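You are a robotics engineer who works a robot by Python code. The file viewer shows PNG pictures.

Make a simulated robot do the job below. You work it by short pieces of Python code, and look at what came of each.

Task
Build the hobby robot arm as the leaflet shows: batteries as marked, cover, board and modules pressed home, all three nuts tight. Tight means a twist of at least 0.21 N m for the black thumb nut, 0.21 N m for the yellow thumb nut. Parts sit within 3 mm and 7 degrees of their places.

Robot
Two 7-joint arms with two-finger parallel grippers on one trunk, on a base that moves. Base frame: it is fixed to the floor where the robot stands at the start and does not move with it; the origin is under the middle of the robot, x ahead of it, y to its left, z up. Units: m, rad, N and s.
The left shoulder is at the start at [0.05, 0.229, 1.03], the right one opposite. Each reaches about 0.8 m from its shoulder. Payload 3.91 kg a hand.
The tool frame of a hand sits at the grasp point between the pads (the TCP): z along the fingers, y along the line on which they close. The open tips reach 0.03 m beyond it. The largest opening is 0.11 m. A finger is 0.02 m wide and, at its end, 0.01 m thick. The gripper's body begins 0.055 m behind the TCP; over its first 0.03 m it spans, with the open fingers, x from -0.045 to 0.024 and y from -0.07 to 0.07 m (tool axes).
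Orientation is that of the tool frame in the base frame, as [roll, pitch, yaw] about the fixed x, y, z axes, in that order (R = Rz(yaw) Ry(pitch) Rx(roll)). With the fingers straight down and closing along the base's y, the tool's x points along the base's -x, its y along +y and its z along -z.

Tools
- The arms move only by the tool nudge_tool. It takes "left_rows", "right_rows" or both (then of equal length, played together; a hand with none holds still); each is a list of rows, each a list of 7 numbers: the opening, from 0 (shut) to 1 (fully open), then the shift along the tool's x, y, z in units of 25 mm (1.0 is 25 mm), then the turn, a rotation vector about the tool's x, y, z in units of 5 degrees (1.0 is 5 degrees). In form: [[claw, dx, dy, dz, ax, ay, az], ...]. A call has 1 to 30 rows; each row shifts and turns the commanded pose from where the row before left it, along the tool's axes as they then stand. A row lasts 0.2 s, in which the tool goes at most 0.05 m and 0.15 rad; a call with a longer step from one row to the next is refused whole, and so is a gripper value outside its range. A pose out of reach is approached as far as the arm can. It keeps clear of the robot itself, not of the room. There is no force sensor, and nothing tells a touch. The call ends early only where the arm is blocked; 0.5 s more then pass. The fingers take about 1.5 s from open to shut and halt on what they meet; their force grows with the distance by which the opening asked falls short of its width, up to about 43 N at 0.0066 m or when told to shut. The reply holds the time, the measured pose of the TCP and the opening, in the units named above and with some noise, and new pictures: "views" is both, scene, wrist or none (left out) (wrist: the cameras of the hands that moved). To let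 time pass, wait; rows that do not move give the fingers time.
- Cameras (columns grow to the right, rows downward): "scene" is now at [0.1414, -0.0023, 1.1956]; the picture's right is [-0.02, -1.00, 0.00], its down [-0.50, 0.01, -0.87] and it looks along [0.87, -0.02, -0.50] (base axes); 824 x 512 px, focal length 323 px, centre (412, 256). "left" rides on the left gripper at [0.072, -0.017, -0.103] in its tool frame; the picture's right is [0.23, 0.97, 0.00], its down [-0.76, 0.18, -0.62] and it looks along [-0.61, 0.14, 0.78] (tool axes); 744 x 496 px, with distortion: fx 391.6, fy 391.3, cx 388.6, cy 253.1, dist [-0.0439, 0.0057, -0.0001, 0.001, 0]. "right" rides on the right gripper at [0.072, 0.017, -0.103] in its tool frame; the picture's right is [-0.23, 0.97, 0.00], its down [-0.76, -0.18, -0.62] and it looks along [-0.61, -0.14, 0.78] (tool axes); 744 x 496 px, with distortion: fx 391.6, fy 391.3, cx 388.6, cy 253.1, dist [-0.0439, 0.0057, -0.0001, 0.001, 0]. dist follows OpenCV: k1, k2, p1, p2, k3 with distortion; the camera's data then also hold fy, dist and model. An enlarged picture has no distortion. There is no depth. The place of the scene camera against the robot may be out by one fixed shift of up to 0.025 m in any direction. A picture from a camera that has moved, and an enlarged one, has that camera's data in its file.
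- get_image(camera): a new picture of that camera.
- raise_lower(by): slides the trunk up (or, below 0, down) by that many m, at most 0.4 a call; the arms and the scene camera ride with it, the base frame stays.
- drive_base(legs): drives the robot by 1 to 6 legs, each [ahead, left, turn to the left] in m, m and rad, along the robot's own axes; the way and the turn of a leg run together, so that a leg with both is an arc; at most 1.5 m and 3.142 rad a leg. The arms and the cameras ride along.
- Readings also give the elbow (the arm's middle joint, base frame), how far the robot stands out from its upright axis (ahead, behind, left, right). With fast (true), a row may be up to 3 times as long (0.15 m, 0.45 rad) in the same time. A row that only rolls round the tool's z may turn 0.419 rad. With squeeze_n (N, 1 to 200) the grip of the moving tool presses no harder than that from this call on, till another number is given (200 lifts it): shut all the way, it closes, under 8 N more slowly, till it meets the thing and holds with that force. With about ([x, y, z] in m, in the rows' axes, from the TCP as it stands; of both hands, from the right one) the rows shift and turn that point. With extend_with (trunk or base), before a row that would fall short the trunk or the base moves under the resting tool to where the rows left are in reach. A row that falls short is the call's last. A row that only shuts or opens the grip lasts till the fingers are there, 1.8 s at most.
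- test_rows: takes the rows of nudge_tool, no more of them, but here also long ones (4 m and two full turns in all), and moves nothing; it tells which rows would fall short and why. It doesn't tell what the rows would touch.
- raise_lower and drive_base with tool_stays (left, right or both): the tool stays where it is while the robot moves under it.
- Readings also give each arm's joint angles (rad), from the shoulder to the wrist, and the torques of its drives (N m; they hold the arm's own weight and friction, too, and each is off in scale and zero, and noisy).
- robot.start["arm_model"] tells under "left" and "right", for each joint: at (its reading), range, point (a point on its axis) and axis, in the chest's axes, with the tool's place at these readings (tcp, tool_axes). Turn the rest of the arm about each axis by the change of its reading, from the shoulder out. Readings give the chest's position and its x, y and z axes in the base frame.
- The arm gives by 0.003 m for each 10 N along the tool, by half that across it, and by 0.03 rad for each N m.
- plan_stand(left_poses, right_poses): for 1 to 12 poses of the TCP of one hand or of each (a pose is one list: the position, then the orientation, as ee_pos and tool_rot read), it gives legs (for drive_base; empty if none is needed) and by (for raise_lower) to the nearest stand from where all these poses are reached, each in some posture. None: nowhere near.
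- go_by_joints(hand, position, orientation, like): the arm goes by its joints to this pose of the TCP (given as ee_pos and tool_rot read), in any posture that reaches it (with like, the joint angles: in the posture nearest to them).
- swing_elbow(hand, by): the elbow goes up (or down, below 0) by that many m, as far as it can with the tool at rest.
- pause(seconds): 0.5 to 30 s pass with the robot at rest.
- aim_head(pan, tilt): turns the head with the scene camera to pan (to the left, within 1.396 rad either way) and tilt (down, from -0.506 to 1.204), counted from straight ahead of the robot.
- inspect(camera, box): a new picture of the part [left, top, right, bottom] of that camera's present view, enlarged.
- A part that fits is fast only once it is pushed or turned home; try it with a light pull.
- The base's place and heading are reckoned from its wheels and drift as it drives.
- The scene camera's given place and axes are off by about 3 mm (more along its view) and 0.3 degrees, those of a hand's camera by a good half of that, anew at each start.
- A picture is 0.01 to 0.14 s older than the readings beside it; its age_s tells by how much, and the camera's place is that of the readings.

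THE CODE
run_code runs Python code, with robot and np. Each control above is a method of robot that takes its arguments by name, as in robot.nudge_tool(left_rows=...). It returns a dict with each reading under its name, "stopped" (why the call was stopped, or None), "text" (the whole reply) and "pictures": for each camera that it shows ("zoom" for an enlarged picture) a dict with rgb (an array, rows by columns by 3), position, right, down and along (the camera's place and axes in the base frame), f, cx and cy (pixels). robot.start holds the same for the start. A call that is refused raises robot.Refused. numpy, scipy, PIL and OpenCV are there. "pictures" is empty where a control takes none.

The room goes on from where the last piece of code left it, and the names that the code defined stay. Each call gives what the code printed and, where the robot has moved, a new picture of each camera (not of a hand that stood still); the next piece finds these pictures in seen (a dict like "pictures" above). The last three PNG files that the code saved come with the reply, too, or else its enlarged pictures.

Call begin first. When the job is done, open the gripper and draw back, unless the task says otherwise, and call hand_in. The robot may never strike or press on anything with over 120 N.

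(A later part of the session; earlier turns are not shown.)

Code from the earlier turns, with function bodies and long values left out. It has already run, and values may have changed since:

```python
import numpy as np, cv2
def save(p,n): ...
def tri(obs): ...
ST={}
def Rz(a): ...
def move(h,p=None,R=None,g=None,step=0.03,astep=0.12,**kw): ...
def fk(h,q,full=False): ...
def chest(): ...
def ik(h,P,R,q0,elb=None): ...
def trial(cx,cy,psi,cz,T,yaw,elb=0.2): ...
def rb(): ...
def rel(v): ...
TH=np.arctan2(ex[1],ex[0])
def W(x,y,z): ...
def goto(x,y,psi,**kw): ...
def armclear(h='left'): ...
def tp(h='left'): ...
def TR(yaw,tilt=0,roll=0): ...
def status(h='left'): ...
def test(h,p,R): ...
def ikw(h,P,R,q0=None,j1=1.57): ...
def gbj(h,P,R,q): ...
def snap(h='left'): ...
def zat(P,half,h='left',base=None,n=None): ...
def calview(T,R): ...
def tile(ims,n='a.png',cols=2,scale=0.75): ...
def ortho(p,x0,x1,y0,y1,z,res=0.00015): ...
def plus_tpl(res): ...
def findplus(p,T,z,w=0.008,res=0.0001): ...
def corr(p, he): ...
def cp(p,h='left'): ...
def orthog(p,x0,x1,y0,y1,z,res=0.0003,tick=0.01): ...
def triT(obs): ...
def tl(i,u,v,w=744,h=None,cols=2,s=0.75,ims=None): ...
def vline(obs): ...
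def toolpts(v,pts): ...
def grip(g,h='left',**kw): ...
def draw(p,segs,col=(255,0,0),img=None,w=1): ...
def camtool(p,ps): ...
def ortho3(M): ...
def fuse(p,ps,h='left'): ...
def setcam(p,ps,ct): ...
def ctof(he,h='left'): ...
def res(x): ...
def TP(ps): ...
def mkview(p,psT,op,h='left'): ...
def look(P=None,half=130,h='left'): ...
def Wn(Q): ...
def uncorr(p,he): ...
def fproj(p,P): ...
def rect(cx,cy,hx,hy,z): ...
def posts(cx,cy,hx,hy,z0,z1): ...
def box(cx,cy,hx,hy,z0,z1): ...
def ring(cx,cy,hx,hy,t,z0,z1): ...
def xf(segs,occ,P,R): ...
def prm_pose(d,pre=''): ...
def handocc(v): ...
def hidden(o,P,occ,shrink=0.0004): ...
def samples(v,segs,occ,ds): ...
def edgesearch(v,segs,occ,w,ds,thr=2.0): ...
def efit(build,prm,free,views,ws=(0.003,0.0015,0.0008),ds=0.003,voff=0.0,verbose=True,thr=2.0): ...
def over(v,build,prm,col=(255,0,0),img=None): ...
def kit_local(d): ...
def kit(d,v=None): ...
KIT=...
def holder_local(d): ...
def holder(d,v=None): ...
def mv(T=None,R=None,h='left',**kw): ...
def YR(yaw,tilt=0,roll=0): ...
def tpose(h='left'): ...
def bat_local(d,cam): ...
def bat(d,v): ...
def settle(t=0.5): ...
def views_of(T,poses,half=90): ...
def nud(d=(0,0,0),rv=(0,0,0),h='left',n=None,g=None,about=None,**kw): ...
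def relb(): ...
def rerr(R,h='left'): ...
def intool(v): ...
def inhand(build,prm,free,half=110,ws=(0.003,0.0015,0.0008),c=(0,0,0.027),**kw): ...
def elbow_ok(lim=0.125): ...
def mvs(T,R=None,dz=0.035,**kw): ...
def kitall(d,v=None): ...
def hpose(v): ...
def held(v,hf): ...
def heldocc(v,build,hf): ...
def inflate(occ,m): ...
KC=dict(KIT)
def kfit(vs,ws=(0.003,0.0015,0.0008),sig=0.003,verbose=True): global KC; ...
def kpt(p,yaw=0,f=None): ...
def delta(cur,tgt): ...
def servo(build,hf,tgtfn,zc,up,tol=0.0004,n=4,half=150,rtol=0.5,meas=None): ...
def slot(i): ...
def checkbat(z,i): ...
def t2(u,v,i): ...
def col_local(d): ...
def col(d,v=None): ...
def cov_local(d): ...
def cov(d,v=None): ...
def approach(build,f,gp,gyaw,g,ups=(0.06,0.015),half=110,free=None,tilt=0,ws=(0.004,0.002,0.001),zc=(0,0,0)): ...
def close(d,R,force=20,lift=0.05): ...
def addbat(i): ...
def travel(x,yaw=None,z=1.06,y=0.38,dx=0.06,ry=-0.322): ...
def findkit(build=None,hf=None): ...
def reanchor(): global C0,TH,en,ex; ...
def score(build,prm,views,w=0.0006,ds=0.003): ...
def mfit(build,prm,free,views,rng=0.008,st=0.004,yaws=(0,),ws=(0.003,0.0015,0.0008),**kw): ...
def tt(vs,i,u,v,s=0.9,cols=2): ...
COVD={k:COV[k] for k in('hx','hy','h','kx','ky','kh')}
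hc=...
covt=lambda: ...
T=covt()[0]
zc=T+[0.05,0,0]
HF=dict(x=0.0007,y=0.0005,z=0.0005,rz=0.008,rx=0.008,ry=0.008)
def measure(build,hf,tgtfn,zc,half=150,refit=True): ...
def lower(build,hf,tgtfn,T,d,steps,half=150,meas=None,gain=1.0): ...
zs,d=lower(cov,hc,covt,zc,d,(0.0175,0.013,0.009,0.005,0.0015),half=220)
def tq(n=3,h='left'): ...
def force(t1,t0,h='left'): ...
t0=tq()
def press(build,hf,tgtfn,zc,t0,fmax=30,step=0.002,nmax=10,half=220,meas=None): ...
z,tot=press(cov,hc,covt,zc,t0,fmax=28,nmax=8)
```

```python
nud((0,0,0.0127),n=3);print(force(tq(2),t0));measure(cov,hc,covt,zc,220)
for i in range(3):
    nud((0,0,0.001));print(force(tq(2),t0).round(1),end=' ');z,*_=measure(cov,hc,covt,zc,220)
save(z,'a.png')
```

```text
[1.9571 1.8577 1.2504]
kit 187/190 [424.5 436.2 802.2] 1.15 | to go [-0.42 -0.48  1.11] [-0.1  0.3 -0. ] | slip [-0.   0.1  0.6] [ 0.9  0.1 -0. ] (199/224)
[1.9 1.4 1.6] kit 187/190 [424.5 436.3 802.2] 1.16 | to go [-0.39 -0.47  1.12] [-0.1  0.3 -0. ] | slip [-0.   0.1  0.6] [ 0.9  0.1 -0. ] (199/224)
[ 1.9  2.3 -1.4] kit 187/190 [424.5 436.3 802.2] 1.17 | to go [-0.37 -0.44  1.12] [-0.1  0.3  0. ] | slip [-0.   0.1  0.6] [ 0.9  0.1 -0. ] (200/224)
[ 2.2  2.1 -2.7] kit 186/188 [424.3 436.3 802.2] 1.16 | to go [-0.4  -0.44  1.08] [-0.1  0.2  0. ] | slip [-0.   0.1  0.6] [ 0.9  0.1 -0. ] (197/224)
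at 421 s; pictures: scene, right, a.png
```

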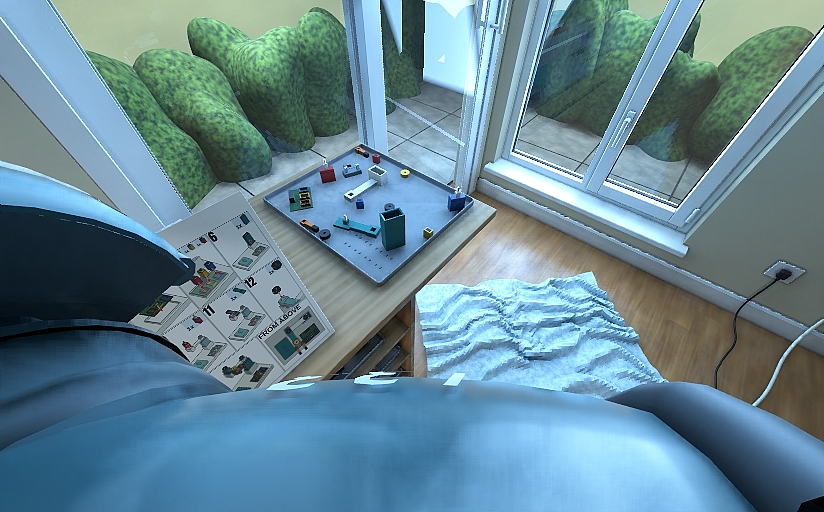

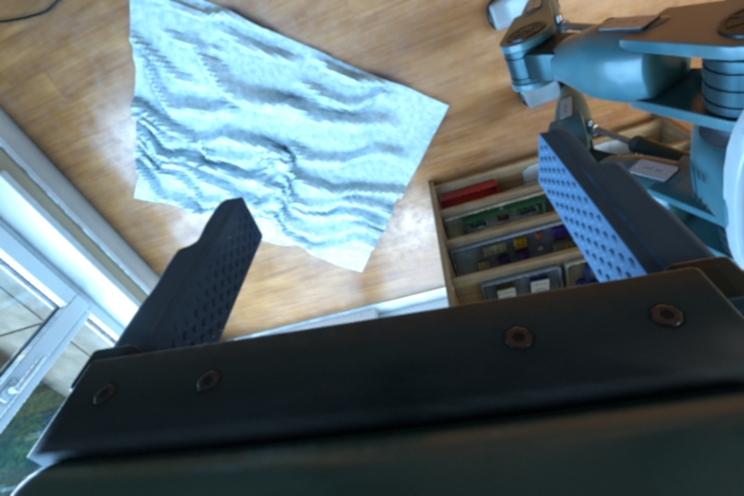

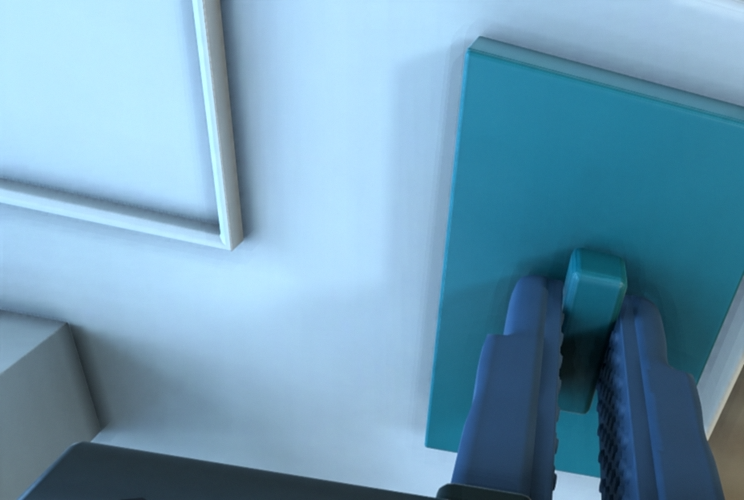

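```python
nud((0,0,-0.003));grip(0.3);settle();nud((0,0,0.06),n=3);grip(0.8)
KC['cover']=1;KC['label']=0;KC['extra']=[box(KIT['bx'],KIT['by'],0.034,0.05,0,0.022),box(KIT['bx'],KIT['by'],0.007,0.019,0,0.036)]
mvs((0.41,0.41,0.98),YR(90));v=findkit()
P,R=covt();f=efit(cov,dict(COVD,x=P[0],y=P[1],z=P[2],rz=KC['rz']),dict(x=0.001,y=0.001,z=0.001,rz=0.01),[v]);print((prm_pose(f)[0]-P)*1000);a=over(v,cov,f,img=over(v,kitall,KC));reanchor()
travel(0.72,yaw=90)
T=(0.79,0.415,0.79)
bv=views_of(T,[((0.78,0.40,0.94),YR(55)),((0.80,0.41,0.94),YR(150)),((0.78,0.41,0.93),YR(0))],half=130);status()
tile(bv+[a],scale=0.9)
```

```text
fit 274/296 med 0.08 | x=425.12(0.05) y=436.41(0.07) z=803.56(0.12) rz=1.21(0.04)
fit 170/222 med 0.13 | x=347.37(0.10) y=417.44(0.09) z=801.56(0.28) rz=1.08(0.11)
[-0.143   0.1309 -2.0037]
robot at [ 0.3564 -0.3217  0.    ] 0.20185092092076062
travel q [0.958, 2.056, -1.255, 1.524, 1.861, -1.351, 0.848]
drive None dt 2.6 [ 0.7143 -0.323   0.    ] 0.20085092092076062
left T [0.7802 0.4097 0.9284] yaw 0.13 z [-0.002   0.0006 -1.    ] open 0.0877 q [1.063, 1.805, -1.644, 1.271, 1.876, -1.073, -0.817] clear (array([0.202, 0.183, 0.276]), array([0.613, 0.203, 1.256])) chest 1.232
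at 442 s; pictures: scene, right, left, a.png
```

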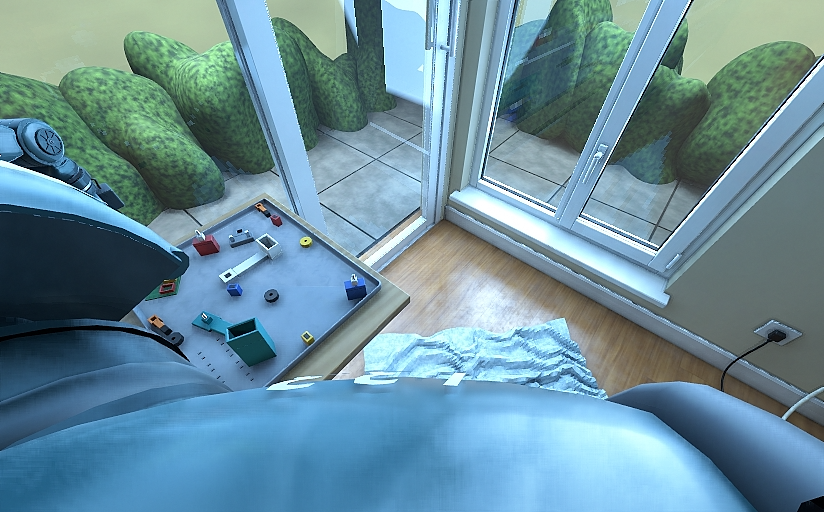

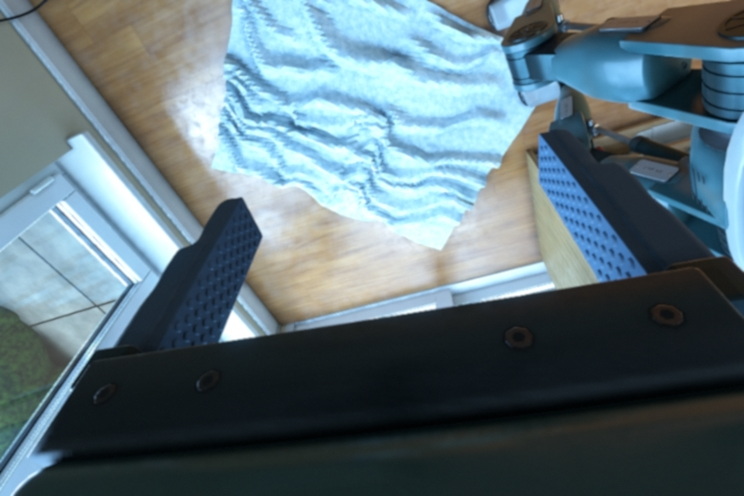

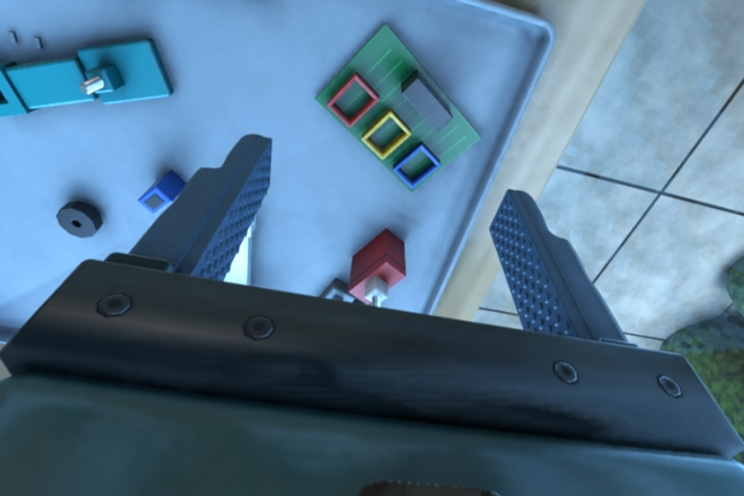

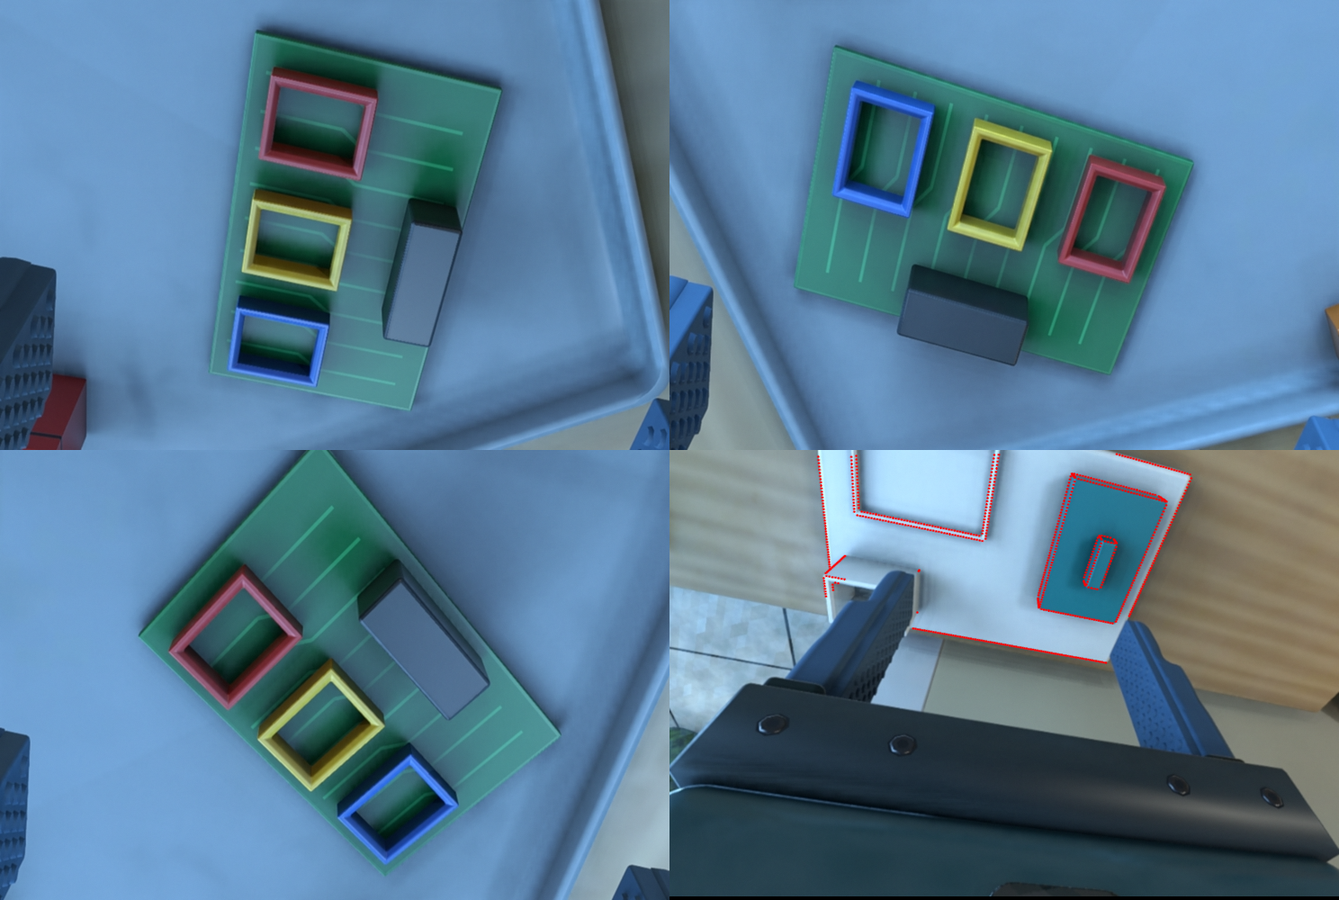

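```python
cs=[tri([tt(bv,0,211,372),tt(bv,1,834,47),tt(bv,2,385,876)]),tri([tt(bv,0,411,410),tt(bv,1,795,286),tt(bv,2,560,737)]),tri([tt(bv,0,501,90),tt(bv,1,1112,373)]),tri([tt(bv,0,256,33),tt(bv,1,1193,163),tt(bv,2,139,635)])]
for c in cs: print(c)
cc=np.mean([c[0] for c in cs],0);e1=cs[0][0]-cs[3][0]+cs[1][0]-cs[2][0];yaw=np.arctan2(e1[1],e1[0]);print(cc,np.degrees(yaw))
loc=lambda P:(Rz(-yaw)@(P-cc)*1000).round(1)
print('block',loc(tri([tt(bv,0,429,346),tt(bv,1,897,333),tt(bv,2,489,683)])[0]),loc(tri([tt(bv,0,412,219),tt(bv,1,1027,318),tt(bv,2,360,619)])[0]))
print('yellow',loc(tri([tt(bv,0,242,273),tt(bv,1,973,133),tt(bv,2,312,790)])[0]),loc(tri([tt(bv,0,352,207),tt(bv,1,1021,250),tt(bv,2,332,668)])[0]))
print('red',loc(tri([tt(bv,0,259,157),tt(bv,1,1090,167),tt(bv,2,229,708)])[0]))
```

```text
(array([0.8407, 0.4412, 0.7865]), [0.0009, 0.0002, 0.0008])
(array([0.7912, 0.4737, 0.7873]), [0.0009, 0.0001, 0.0008])
(array([0.7415, 0.3989, 0.7864]), [0.0002, 0.0002])
(array([0.7912, 0.3665, 0.7866]), [0.0004, 0.0001, 0.0003])
[0.7911 0.4201 0.7867] 56.43878851562231
block [15.7 26.7 17.3] [-15.1  14.2  15.6]
yellow [  9.4 -23.8   9.7] [-10.    0.5   5.7]
red [-19.5 -24.1   8.4]
at 442 s; pictures: none, as the robot has not moved
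```

```python
def brd_local(d):
    segs=rect(0,0,d['hx'],d['hy'],d['h']);occ=[box(0,0,d['hx'],d['hy'],0,d['h'])]
    segs+=rect(0,d['ky'],d['khx'],d['khy'],d['kh'])+posts(0,d['ky'],d['khx'],d['khy'],d['h'],d['kh']);occ.append(box(0,d['ky'],d['khx'],d['khy'],0,d['kh']))
    for i in(-1,0,1):
        segs+=rect(i*d['sp'],d['sy'],d['shx'],d['shy'],d['sh'])+rect(i*d['sp'],d['sy'],d['shx']-d['st'],d['shy']-d['st'],d['sh2'])
        occ+=ring(i*d['sp'],d['sy'],d['shx'],d['shy'],d['st'],0,min(d['sh'],d['sh2']))+ring(i*d['sp'],d['sy'],d['shx'],d['shy'],0.001,0,d['sh'])
    return segs,occ+d.get('extra',[])
def brd(d,v=None): return xf(*brd_local(d),*prm_pose(d))
b0=dict(x=cc[0],y=cc[1],z=0.7812,rz=yaw,hx=0.045,hy=0.0298,h=0.004,ky=0.0205,khx=0.0155,khy=0.0062,kh=0.021,sp=0.029,sy=-0.012,shx=0.0097,shy=0.0122,sh=0.012,sh2=0.0105,st=0.0028)
fr={k:0.001 for k in b0};fr['rz']=0.02;fr['z']=0.0003
BRD=efit(brd,b0,fr,bv,ws=(0.002,0.0015,0.001,0.0006),voff=0.0004,ds=0.002)
tile([over(v,brd,BRD) for v in BRD['_views']],cols=2,scale=0.9)
```

```text
fit 1172/1205 med 0.06 | x=791.45(0.23) y=420.44(0.24) z=781.37(0.29) rz=56.45(0.05) hx=45.12(0.10) hy=29.94(0.07) h=4.16(0.45) ky=20.69(0.08) khx=15.66(0.10) khy=6.32(0.06) kh=21.51(0.46) sp=29.14(0.07) sy=-12.06(0.05) shx=9.67(0.04) shy=12.67(0.04) sh=12.41(0.44) sh2=11.25(0.44) st=2.41(0.04)
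at 442 s; pictures: a.png
```

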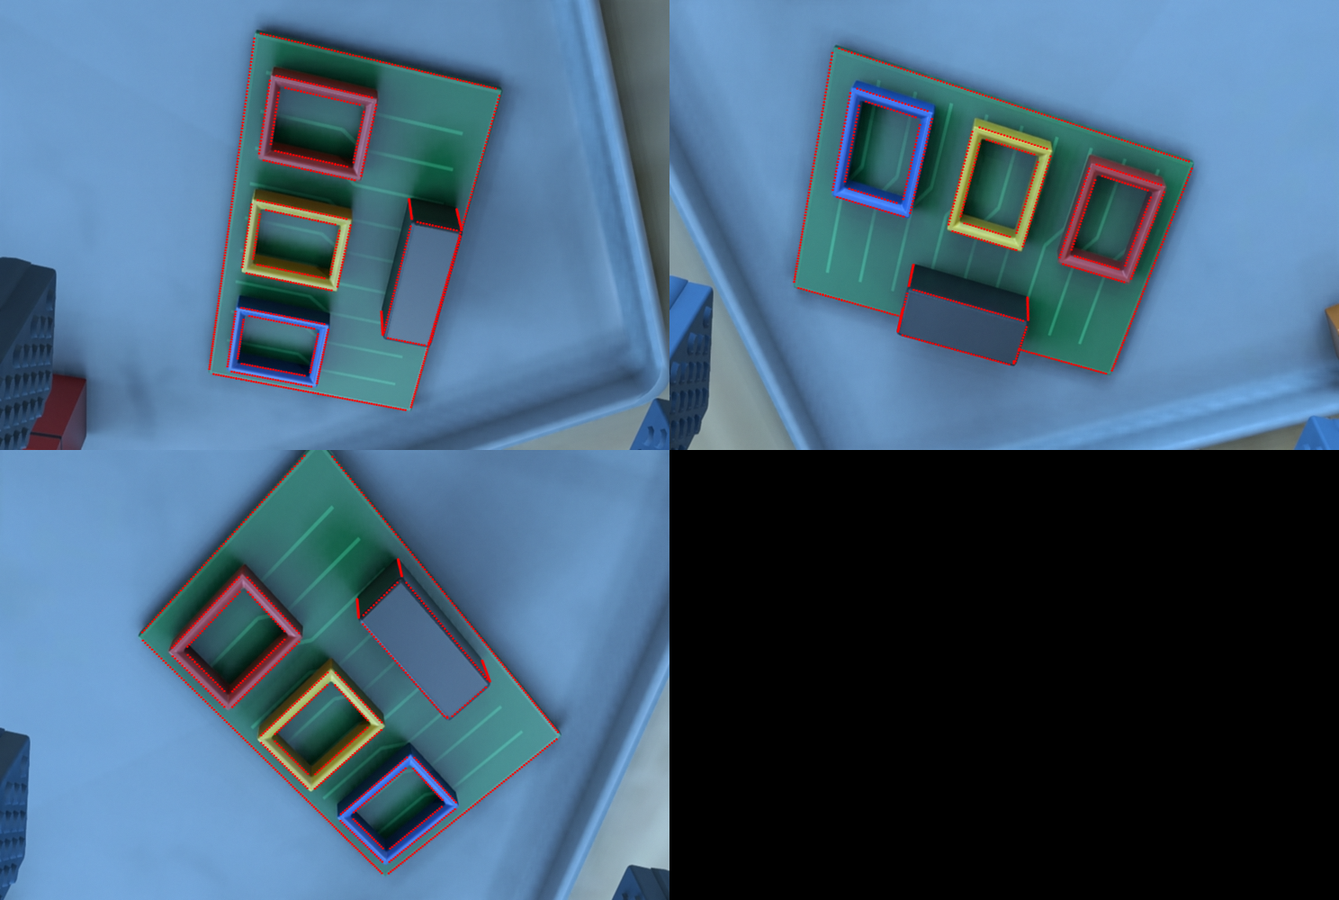

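```python
BRDD={k:BRD[k] for k in b0 if k not in('x','y','z','rz')}
f,d,R,ims=approach(brd,BRD,(0,0.018,0.0375),90,0.40,ups=(0.05,0.018),half=170,ws=(0.002,0.001,0.0007),zc=(0,0,0.01))
close(d,R,force=30,lift=0.08)
hB,v=inhand(brd,dict(BRDD,x=-0.018,y=0,z=-0.0375,rz=-np.pi/2),dict(x=0.001,y=0.001,z=0.0007,rz=0.01,rx=0.02,ry=0.01),half=190,c=(0.018,0,0.03),ws=(0.002,0.001,0.0007));a=over(v,brd,hB)
assert ST['left_opening']>0.028
travel(0.48,yaw=90,y=0.40,z=1.06)
brdt=lambda: kpt((KIT['fx'],KIT['fy'],-0.0007))
T=brdt()[0]
mvs(T+[0,0.018,0.0375+0.10],YR(90.8));findkit(brd,hB)
T=brdt()[0];mvs(T+[0,0.018,0.0375+0.04],YR(90.8));settle()
zc=T+[0,0.01,0.01]
z,cur,d,rv=servo(brd,hB,brdt,zc,0.016,half=220,rtol=0.4)
tile([a,over(z,kitall,KC)],scale=0.9);status()
```

```text
fit 236/256 med 0.09 | x=790.99(0.08) y=419.75(0.05) z=782.70(0.21) rz=56.43(0.10)
fit 222/238 med 0.08 | x=790.45(0.08) y=420.49(0.05) z=782.85(0.19) rz=56.33(0.11)
opening 0.0313 0.0313 [0.7751 0.4293 0.9005]
fit 210/214 med 0.09 | x=-17.37(0.14) y=0.08(0.06) z=-38.08(0.19) rz=-90.19(0.14) rx=0.01(0.54) ry=0.01(0.25)
travel q [1.007, 1.99, -1.251, 1.4, 1.827, -1.408, 0.798]
drive None dt 2.1 [ 0.4836 -0.3217  0.    ] 0.19485092092076062
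fit 187/219 med 0.20 | x=421.38(0.07) y=435.14(0.06) z=804.05(0.14) rz=0.79(0.04)
kit 333/371 [421.4 434.1 802.4] 0.84 | to go [ -1.18  -0.72 -40.81] [-0.1  0.2  0. ] | slip [ 0.1 -0.1 -0.1] [0.1 0.1 0. ] (383/428)
kit 207/287 [420.6 434.5 801.6] 0.72 | to go [ -0.03  -1.17 -15.73] [ 0.1 -0.2 -0.1] | slip [ 0.2 -0.1 -0.1] [ 0.2  0.1 -0. ] (394/428)
kit 271/292 [421.5 434.6 802.5] 0.71 | to go [  0.67   0.32 -15.97] [-0.2  0.2 -0.1] | slip [ 0.2 -0.1 -0. ] [ 0.2  0.  -0. ] (396/428)
kit 278/297 [420.  434.8 803.2] 0.73 | to go [ -0.22   0.33 -16.31] [ 0.1 -0.2 -0.1] | slip [ 0.2 -0.1 -0.1] [ 0.2  0.1 -0. ] (399/428)
left T [0.4754 0.4101 0.8567] yaw 91.07 z [-0.0036 -0.0021 -1.    ] open 0.0313 q [1.066, 1.78, -1.984, 1.183, 2.136, -0.815, 0.541] clear (array([0.188, 0.134, 0.203]), array([0.379, 0.205, 1.244])) chest 1.2287
at 472 s; pictures: scene, right, left, a.png
```

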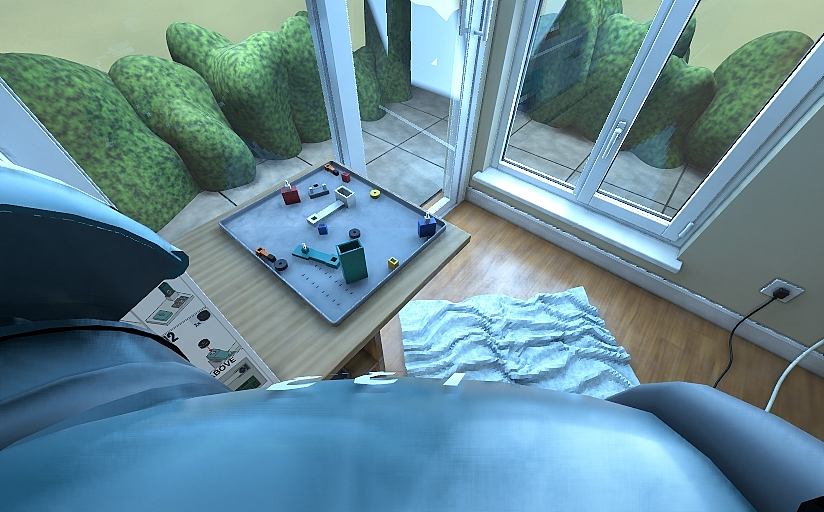

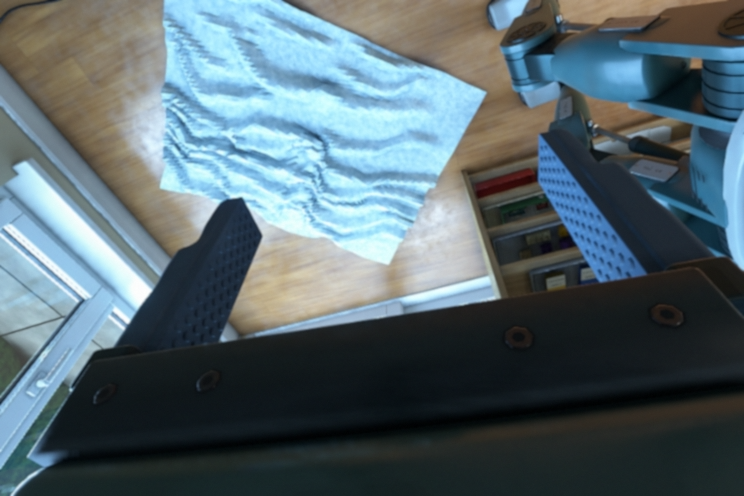

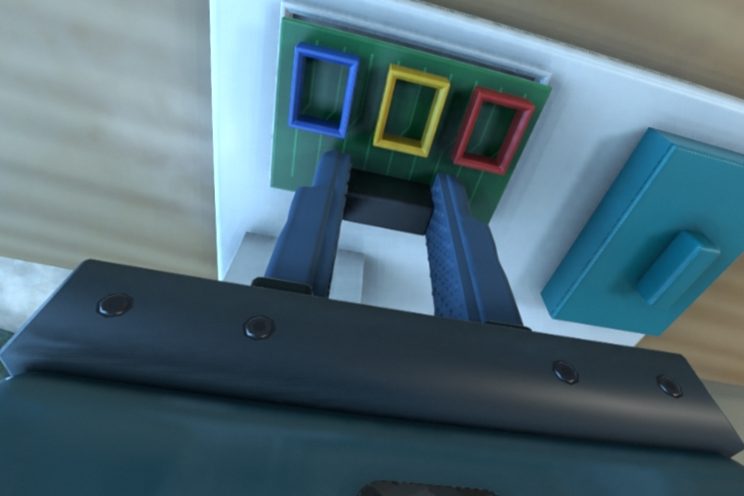

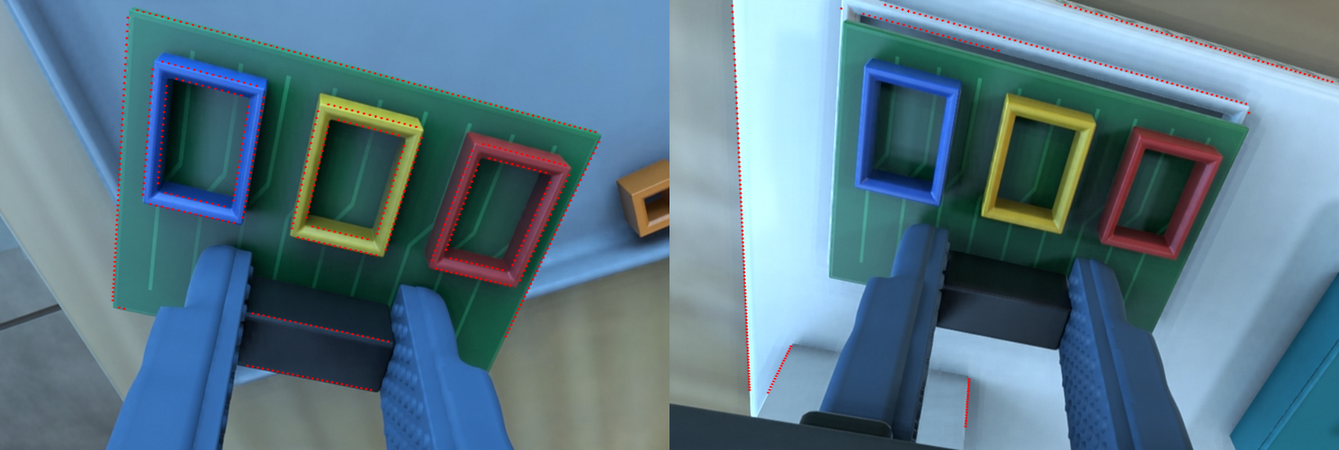

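```python
zs,d=lower(brd,hB,brdt,zc,d,(0.011,0.007,0.004,0.002),half=220)
if -d[2]<0.004:
    t0=tq();z,tot=press(brd,hB,brdt,zc,t0,fmax=22,step=0.0025,nmax=7)
else: z=zs[-1]
save(z,'a.png');status()
```

```text
kit 222/261 [420.9 434.5 803.2] 0.62 | to go [  0.04   0.08 -10.93] [ 0.1 -0.2 -0.2] | slip [-0.2 -0.3  0.6] [-0.1 -0.5 -0.1] (397/428)
kit 258/286 [421.2 435.1 802.1] 0.7 | to go [ 0.3   0.29 -7.25] [ 0.1 -0.2 -0.1] | slip [ 0.1 -0.1 -0. ] [ 0.1 -0.   0. ] (384/428)
kit 228/269 [422.2 434.  801.2] 0.9 | to go [ 0.6   0.21 -6.24] [ 0.1 -0.2  0.1] | slip [ 0.3 -0.1 -0.1] [0.3 0.1 0.1] (369/426)
held up at 0.006241745739646087 [0.55, 8.29, 2.89, -1.9, 0.09, 0.0, 0.08]
left T [0.4765 0.4092 0.8439] yaw 90.95 z [-0.0036 -0.0021 -1.    ] open 0.0313 q [1.068, 1.744, -2.035, 1.15, 2.19, -0.782, 0.51] clear (array([0.181, 0.129, 0.204]), array([0.388, 0.209, 1.238])) chest 1.2287
at 476 s; pictures: scene, left, a.png
```

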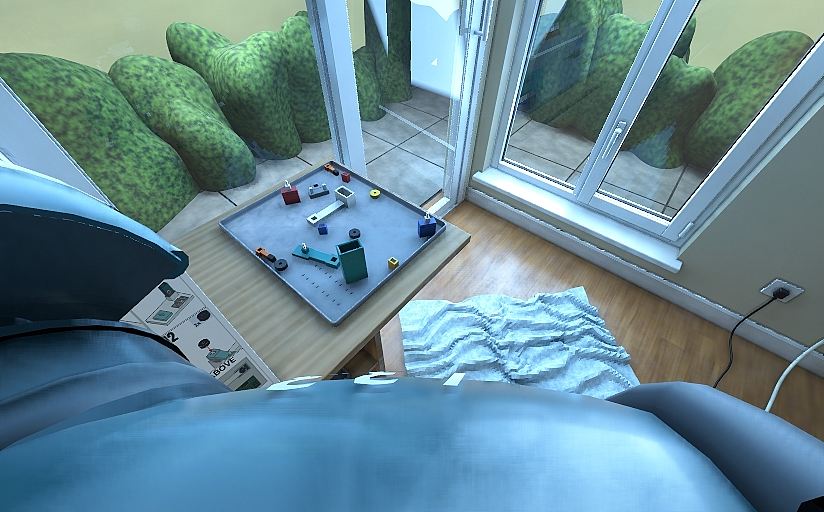

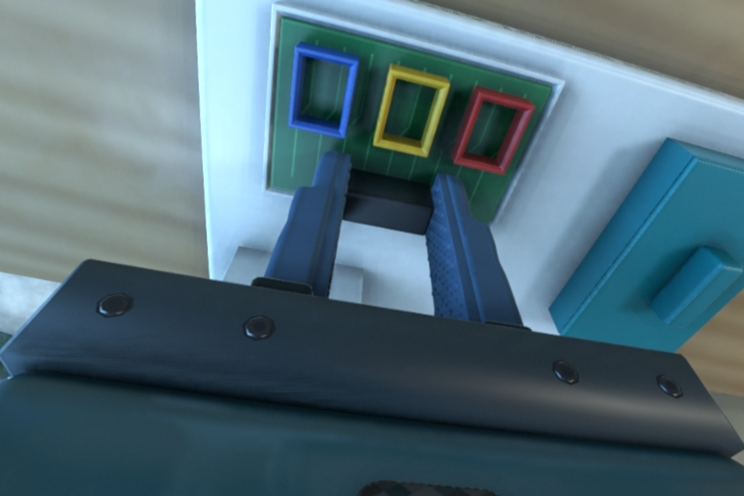

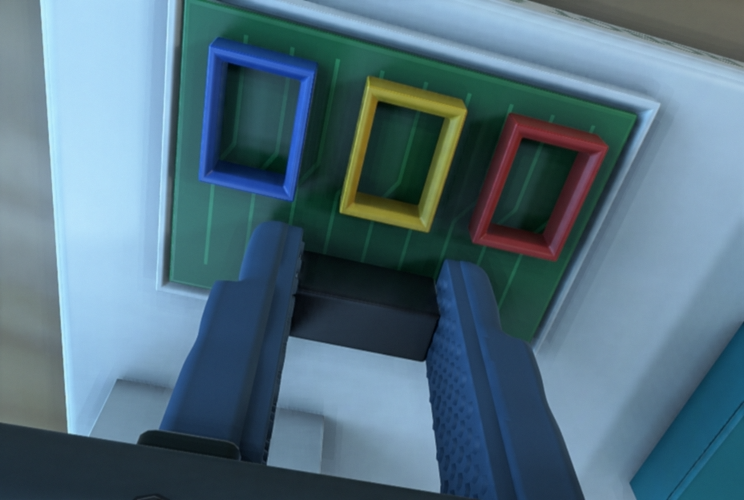

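```python
t0=tq();z,tot=press(brd,hB,brdt,zc,t0,fmax=22,step=0.002,nmax=10)
save(z,'a.png');status()
```

```text
pushed 2.0 F [-0.1 -0.5  0.3] None kit 205/272 [422.  434.8 800.5] 0.7 | to go [ 0.88 -0.3  -4.6 ] [ 0.1 -0.2 -0.2] | slip [-0.  -0.   0.1] [-0.   0.3  0.1] (377/426)
pushed 4.0 F [-0.4  0.6  1.5] None kit 374/390 [421.5 435.  802.5] 0.81 | to go [ 0.26 -0.36 -0.81] [ 0.3  0.1 -0. ] | slip [-0.1 -0.2  0.3] [-0.1 -0.1  0. ] (374/426)
pushed 6.0 F [-1.3  1.3  5.5] None kit 373/390 [421.5 435.  802.5] 0.81 | to go [ 0.27 -0.38 -0.77] [ 0.2  0.1 -0. ] | slip [-0.1 -0.2  0.3] [-0.1 -0.1  0. ] (374/426)
pushed 8.0 F [-0.8  1.   9.8] None kit 372/390 [421.5 435.  802.5] 0.8 | to go [ 0.28 -0.4  -0.75] [ 0.2  0.1 -0. ] | slip [-0.1 -0.2  0.3] [-0.1 -0.1  0. ] (377/426)
pushed 10.0 F [-0.9  0.5 15. ] None kit 373/390 [421.6 435.  802.5] 0.8 | to go [ 0.28 -0.41 -0.69] [ 0.2  0.1 -0.1] | slip [-0.1 -0.2  0.4] [-0.2 -0.1  0. ] (375/426)
pushed 12.0 F [-0.7 -0.5 18.9] None kit 373/391 [420.6 435.1 802.8] 0.74 | to go [ 0.26 -0.45 -0.64] [ 0.  -0.1 -0.1] | slip [-0.1 -0.2  0.4] [-0.2 -0.1  0.1] (372/426)
pushed 14.0 F [-0.  -1.7 23.8] None kit 372/391 [420.6 435.1 802.9] 0.73 | to go [ 0.26 -0.49 -0.55] [-0.1 -0.1 -0.1] | slip [-0.1 -0.2  0.4] [-0.3 -0.   0. ] (372/426)
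left T [0.476  0.4104 0.8406] yaw 91.01 z [-0.0016  0.001  -1.    ] open 0.0313 q [1.068, 1.723, -2.065, 1.122, 2.234, -0.768, 0.482] clear (array([0.181, 0.129, 0.206]), array([0.393, 0.209, 1.238])) chest 1.2301
at 487 s; pictures: scene, left, a.png
```

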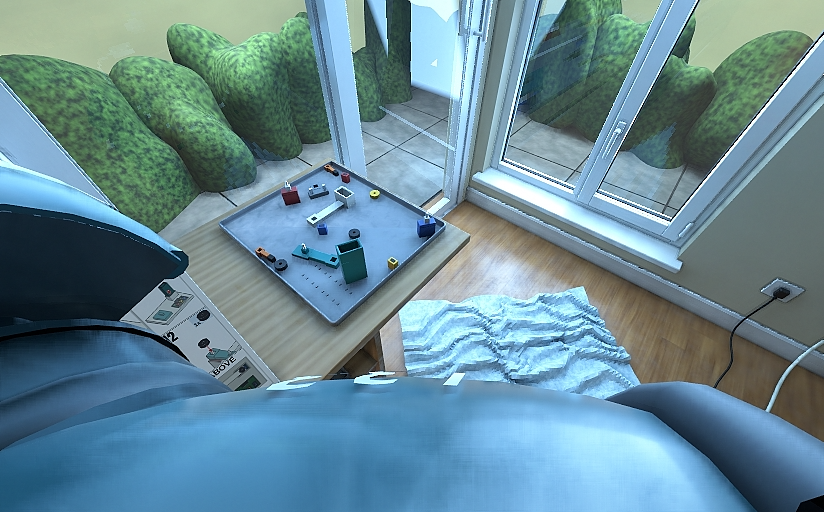

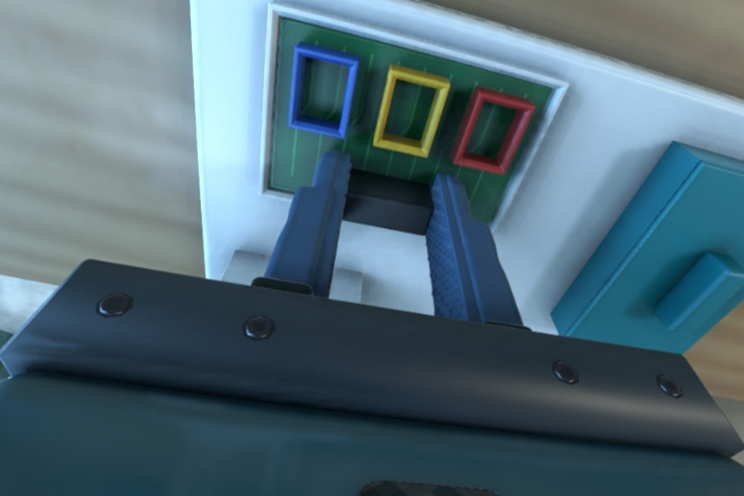

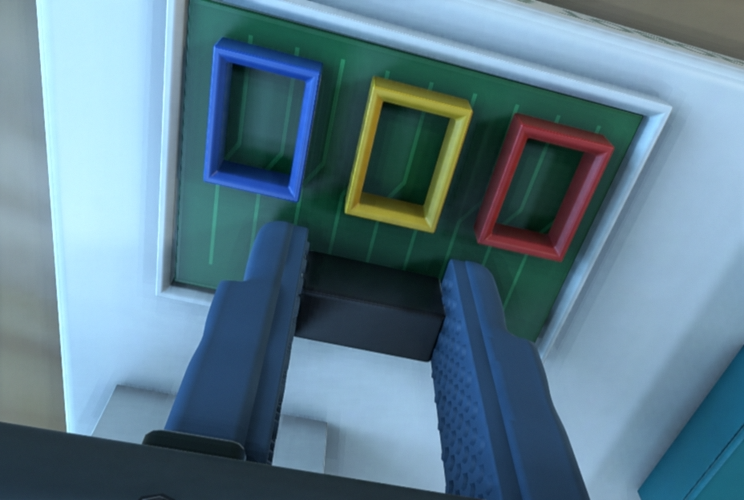

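```python
def pulltest(build,hf,tgtfn,zc,t0,back,half=220,meas=None,n=2,st=0.0015):
    nud((0,0,back),n=3);print(force(tq(2),t0).round(1),end=' ');(meas or measure)(build,hf,tgtfn,zc,half)
    for i in range(n):
        nud((0,0,st));print(force(tq(2),t0).round(1),end=' ');z,*_=(meas or measure)(build,hf,tgtfn,zc,half)
    nud((0,0,-n*st));settle();return z
z=pulltest(brd,hB,brdt,zc,t0,0.0108);save(z,'a.png')
```

```text
[-1.5  1.5 -0. ] kit 371/388 [421.  434.3 802.7] 0.85 | to go [ 0.27 -0.49 -0.55] [-0.1 -0.1 -0. ] | slip [-0.1 -0.2  0.5] [-0.3 -0.1  0. ] (375/425)
[-1.9  2.3 -2.8] kit 375/388 [421.1 434.3 802.7] 0.85 | to go [ 0.27 -0.49 -0.57] [-0.1 -0.1 -0. ] | slip [-0.  -0.1  0.3] [-0.2  0.   0.1] (383/425)
[-0.8  0.6 -1.8] kit 253/275 [420.8 434.8 803.2] 0.82 | to go [-0.1  -0.31 -3.66] [ 0.1 -0.2  0.1] | slip [ 0.2 -0.1  0.1] [0.1 0.1 0.1] (378/428)
at 493 s; pictures: scene, a.png
```

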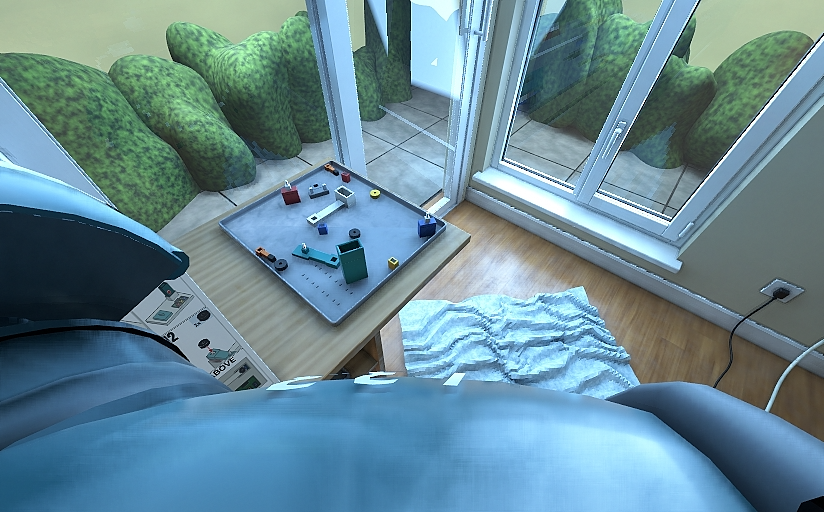

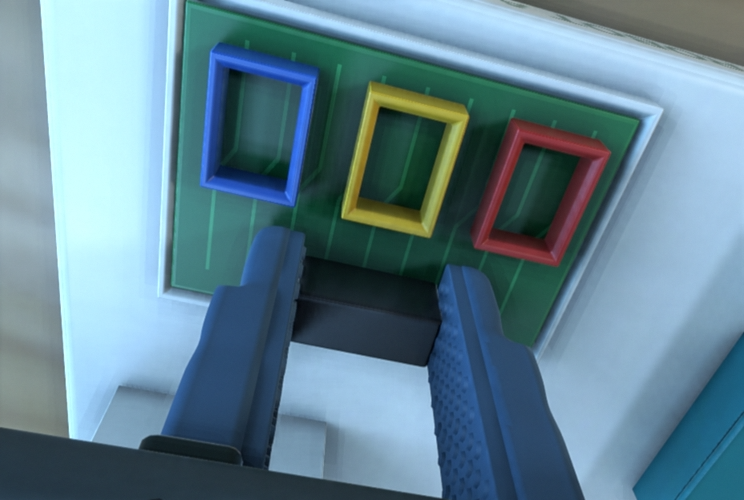

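```python
print('rest',end=' ');measure(brd,hB,brdt,zc,220)
nud((0,0,0.0015));print('control',force(tq(2),t0).round(1),end=' ');measure(brd,hB,brdt,zc,220)
nud((0,0,-0.0015));settle()
z,tot=press(brd,hB,brdt,zc,t0,fmax=26,step=0.003,nmax=4)
z=pulltest(brd,hB,brdt,zc,t0,tot,n=1,st=0.0014);save(z,'a.png')
```

```text
rest kit 373/393 [421.2 435.  802.1] 0.79 | to go [ 0.   -0.25 -1.63] [ 0.1 -0.2 -0. ] | slip [ 0.  -0.1  0.3] [-0.2  0.2  0.2] (375/426)
control [-1.6  1.  -0.2] kit 375/397 [421.1 434.9 802.3] 0.8 | to go [-0.18 -0.14 -2.17] [-0.1 -0.3  0.1] | slip [ 0.  -0.1  0.2] [-0.1  0.2  0.1] (389/426)
pushed 3.0 F [-0.6 -0.9  6.1] None kit 373/391 [420.9 435.  802. ] 0.82 | to go [-0.06 -0.23 -0.43] [ 0.  -0.1 -0. ] | slip [-0.  -0.3  0.6] [-0.1 -0.4 -0.2] (395/425)
pushed 6.0 F [-0.2 -1.7 12.7] None kit 372/391 [420.9 434.9 801.9] 0.79 | to go [-0.03 -0.28 -0.38] [ 0.1 -0.1 -0.1] | slip [-0.1 -0.3  0.7] [-0.2 -0.4 -0.2] (397/425)
pushed 9.0 F [-0.4 -1.1 18.4] None kit 371/391 [421. 435. 802.] 0.79 | to go [-0.01 -0.31 -0.3 ] [-0.  -0.1 -0.2] | slip [-0.  -0.3  0.6] [-0.2 -0.3 -0.1] (386/425)
pushed 12.0 F [-0.1 -2.5 25.8] None kit 365/386 [421.7 434.4 802.1] 0.88 | to go [ 0.01 -0.42 -0.14] [-0.1 -0.  -0.2] | slip [-0.1 -0.3  0.7] [-0.3 -0.3 -0.1] (381/423)
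[-0.6 -0.8  1. ] kit 370/387 [420.9 434.4 801.8] 0.79 | to go [-0.07 -0.25 -0.68] [ 0.1 -0.2  0. ] | slip [-0.1 -0.3  0.8] [-0.3 -0.4 -0.1] (390/423)
[-0.6 -1.   0.6] kit 287/363 [421.3 434.1 802.8] 0.65 | to go [-0.04 -1.37 -2.83] [ 0.1 -0.2 -0.1] | slip [ 0.1 -0.   0.3] [-0.   0.2  0.1] (370/427)
at 505 s; pictures: scene, a.png
```

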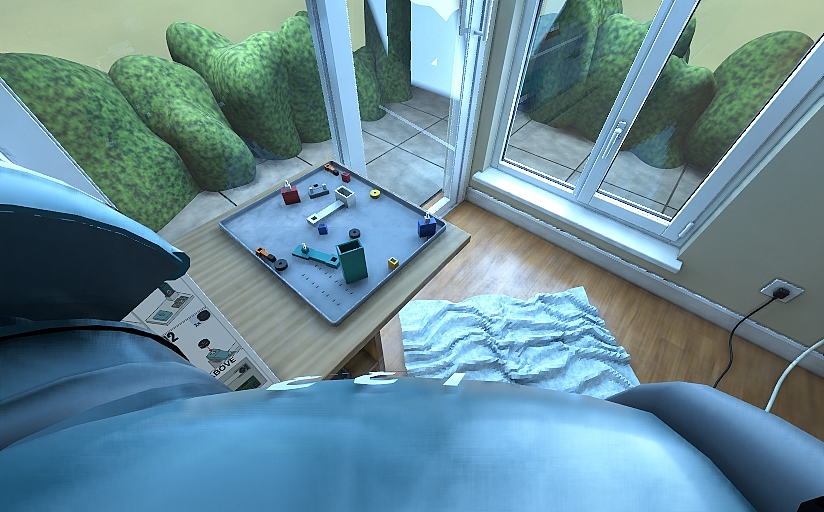

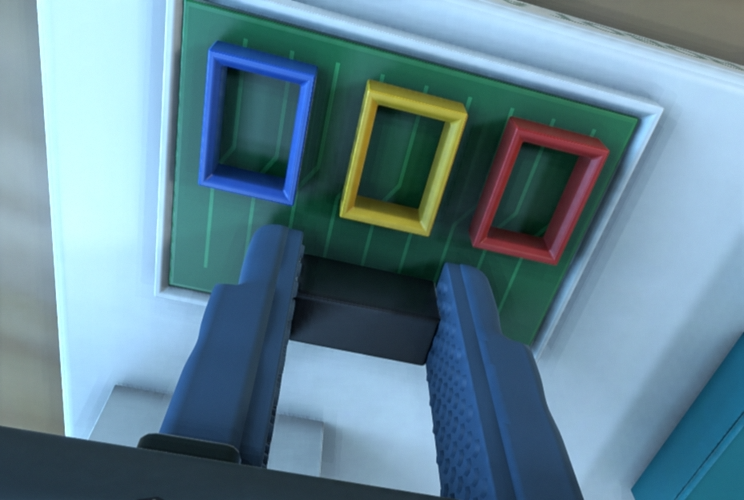

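```python
def kit2(d,v=None):
    a,b=xf(*cov_local(COVD),np.array([KIT['bx'],KIT['by'],-0.0012]),np.eye(3))
    a+=rect(0,0,d['px'],d['py'],-0.0006);b+=[box(0,0,d['px'],d['py'],-0.02,-0.001)]
    return xf(a,b,*prm_pose(d))
def height():
    z=look(covt()[0]+[0.02,-0.02,0.01],150);vs=[z,z['full']]
    for v in vs: v['occ']=inflate(heldocc(v,brd,hB),0.004)
    f=efit(kit2,KC,dict(x=0.002,y=0.002,z=0.003,rz=0.003),vs,ws=(0.002,0.001,0.0006),verbose=False);return (z['pose'][0][2]-f['z'])*1000
def curve(down,ups):
    nud((0,0,-down),n=3);F=force(tq(2),t0)[2];h0=height();print('pressed F %.1f h %.2f'%(F,h0));c=-down
    for u in ups:
        nud((0,0,u));c+=u;print('   cmd %.1f  F %.1f  h %.2f'%(c*1000,force(tq(3),t0)[2],height()-h0))
    nud((0,0,-c));settle()
print(height())
curve(0.002,[0.001]*6)
curve(0.012,[0.008]+[0.001]*8)
save(snap(),'a.png')
```

```text
39.025840859774895
pressed F 2.3 h 36.95
   cmd -1.0  F 0.7  h 1.11
   cmd 0.0  F 0.4  h 0.87
   cmd 1.0  F 0.4  h 1.29
   cmd 2.0  F -0.4  h 2.43
   cmd 3.0  F -1.8  h 2.75
   cmd 4.0  F -0.3  h 4.10
pressed F 26.3 h 36.40
   cmd -4.0  F 7.5  h 0.18
   cmd -3.0  F 4.8  h 0.19
   cmd -2.0  F 3.1  h 0.29
   cmd -1.0  F 1.1  h 1.67
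   cmd 0.0  F 0.6  h 1.67
   cmd 1.0  F -0.7  h 1.37
   cmd 2.0  F -0.1  h 3.37
   cmd 3.0  F -0.1  h 3.15
   cmd 4.0  F -0.5  h 4.84
at 540 s; pictures: scene, a.png
```

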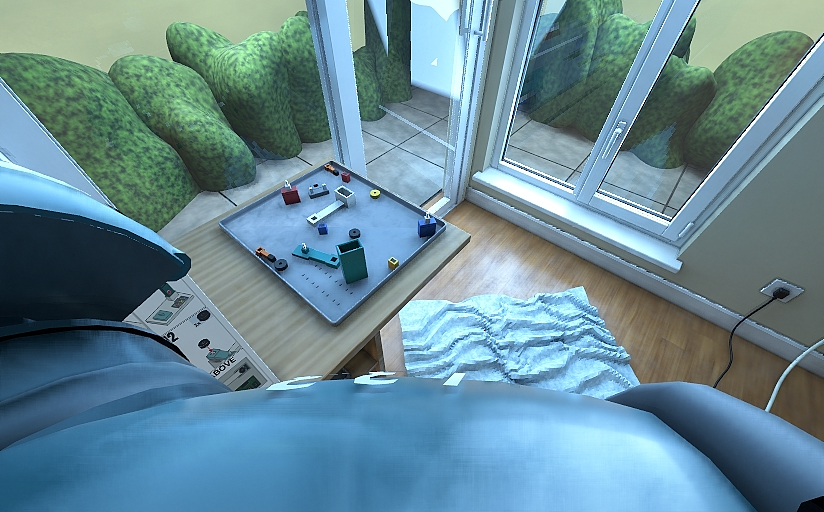

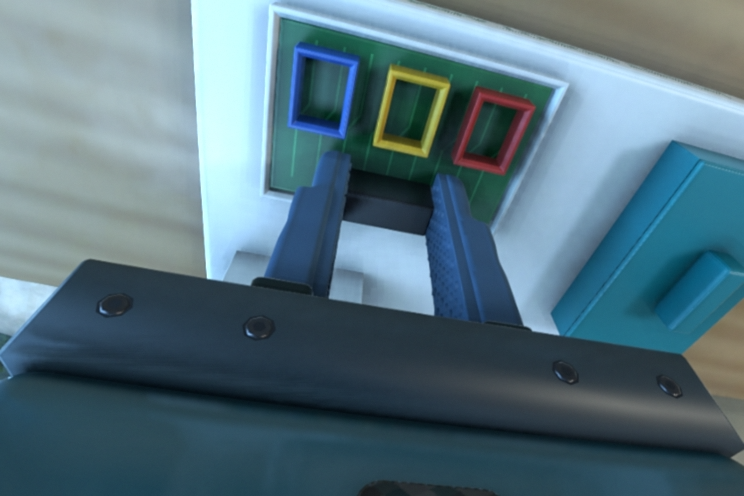

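```python
def boardpose():
    z=look(zc,220);vs=[z,z['full']];P,R=brdt()
    for v in vs: v['occ']=xf([],[box(KIT['fx'],KIT['fy'],0.044,0.029,0,0.006),box(KIT['fx'],KIT['fy']-0.012,0.04,0.013,0,0.014)],*prm_pose(KC))[1]
    k=kfit(vs,verbose=False);P,R=brdt()
    for v in vs: v['occ']=xf([],ring(KIT['fx'],KIT['fy'],KIT['fhx'],KIT['fhy'],0.003,0,0.008),*prm_pose(KC))[1]
    best=None
    for dz in(0,0.003,0.006):
        f=efit(brd,dict(BRDD,x=P[0],y=P[1],z=P[2]+dz,rz=KC['rz'],rx=0,ry=0),dict(x=0.001,y=0.001,z=0.003,rz=0.01,rx=0.02,ry=0.01),vs,verbose=False)
        if best is None or f['_in']>best['_in']: best=f
    f=best;print('board off',((prm_pose(f)[0]-P)*1000).round(2),np.degrees([f['rx'],f['ry']]).round(2),f['_in'],f['_n'],'hand above',round((z['pose'][0][2]-KC['z'])*1000,1),'open',ST['left_opening']);return z
nud((0,0,-0.012),n=4);print(force(tq(3),t0));boardpose()
nud((0,0,0.0095),n=3);print(force(tq(2),t0))
grip(0.0,squeeze_n=1);settle(1.0);z1=boardpose()
nud((0,0,0.008),n=4);settle();z2=boardpose()
tile([z1,z2],scale=0.9)
```

```text
[ 0.2003 -3.461  24.3928]
board off [0.37 0.24 1.33] [-0.68 -0.65] 384 425 hand above 37.5 open 0.0313
[-1.3538 -0.041   5.1898]
board off [0.41 0.17 1.41] [-0.56 -0.49] 397 424 hand above 37.7 open 0.0316
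board off [ 0.26 -0.98  9.74] [ 0.58 -0.65] 306 426 hand above 45.5 open 0.0316
at 548 s; pictures: scene, left, a.png
```

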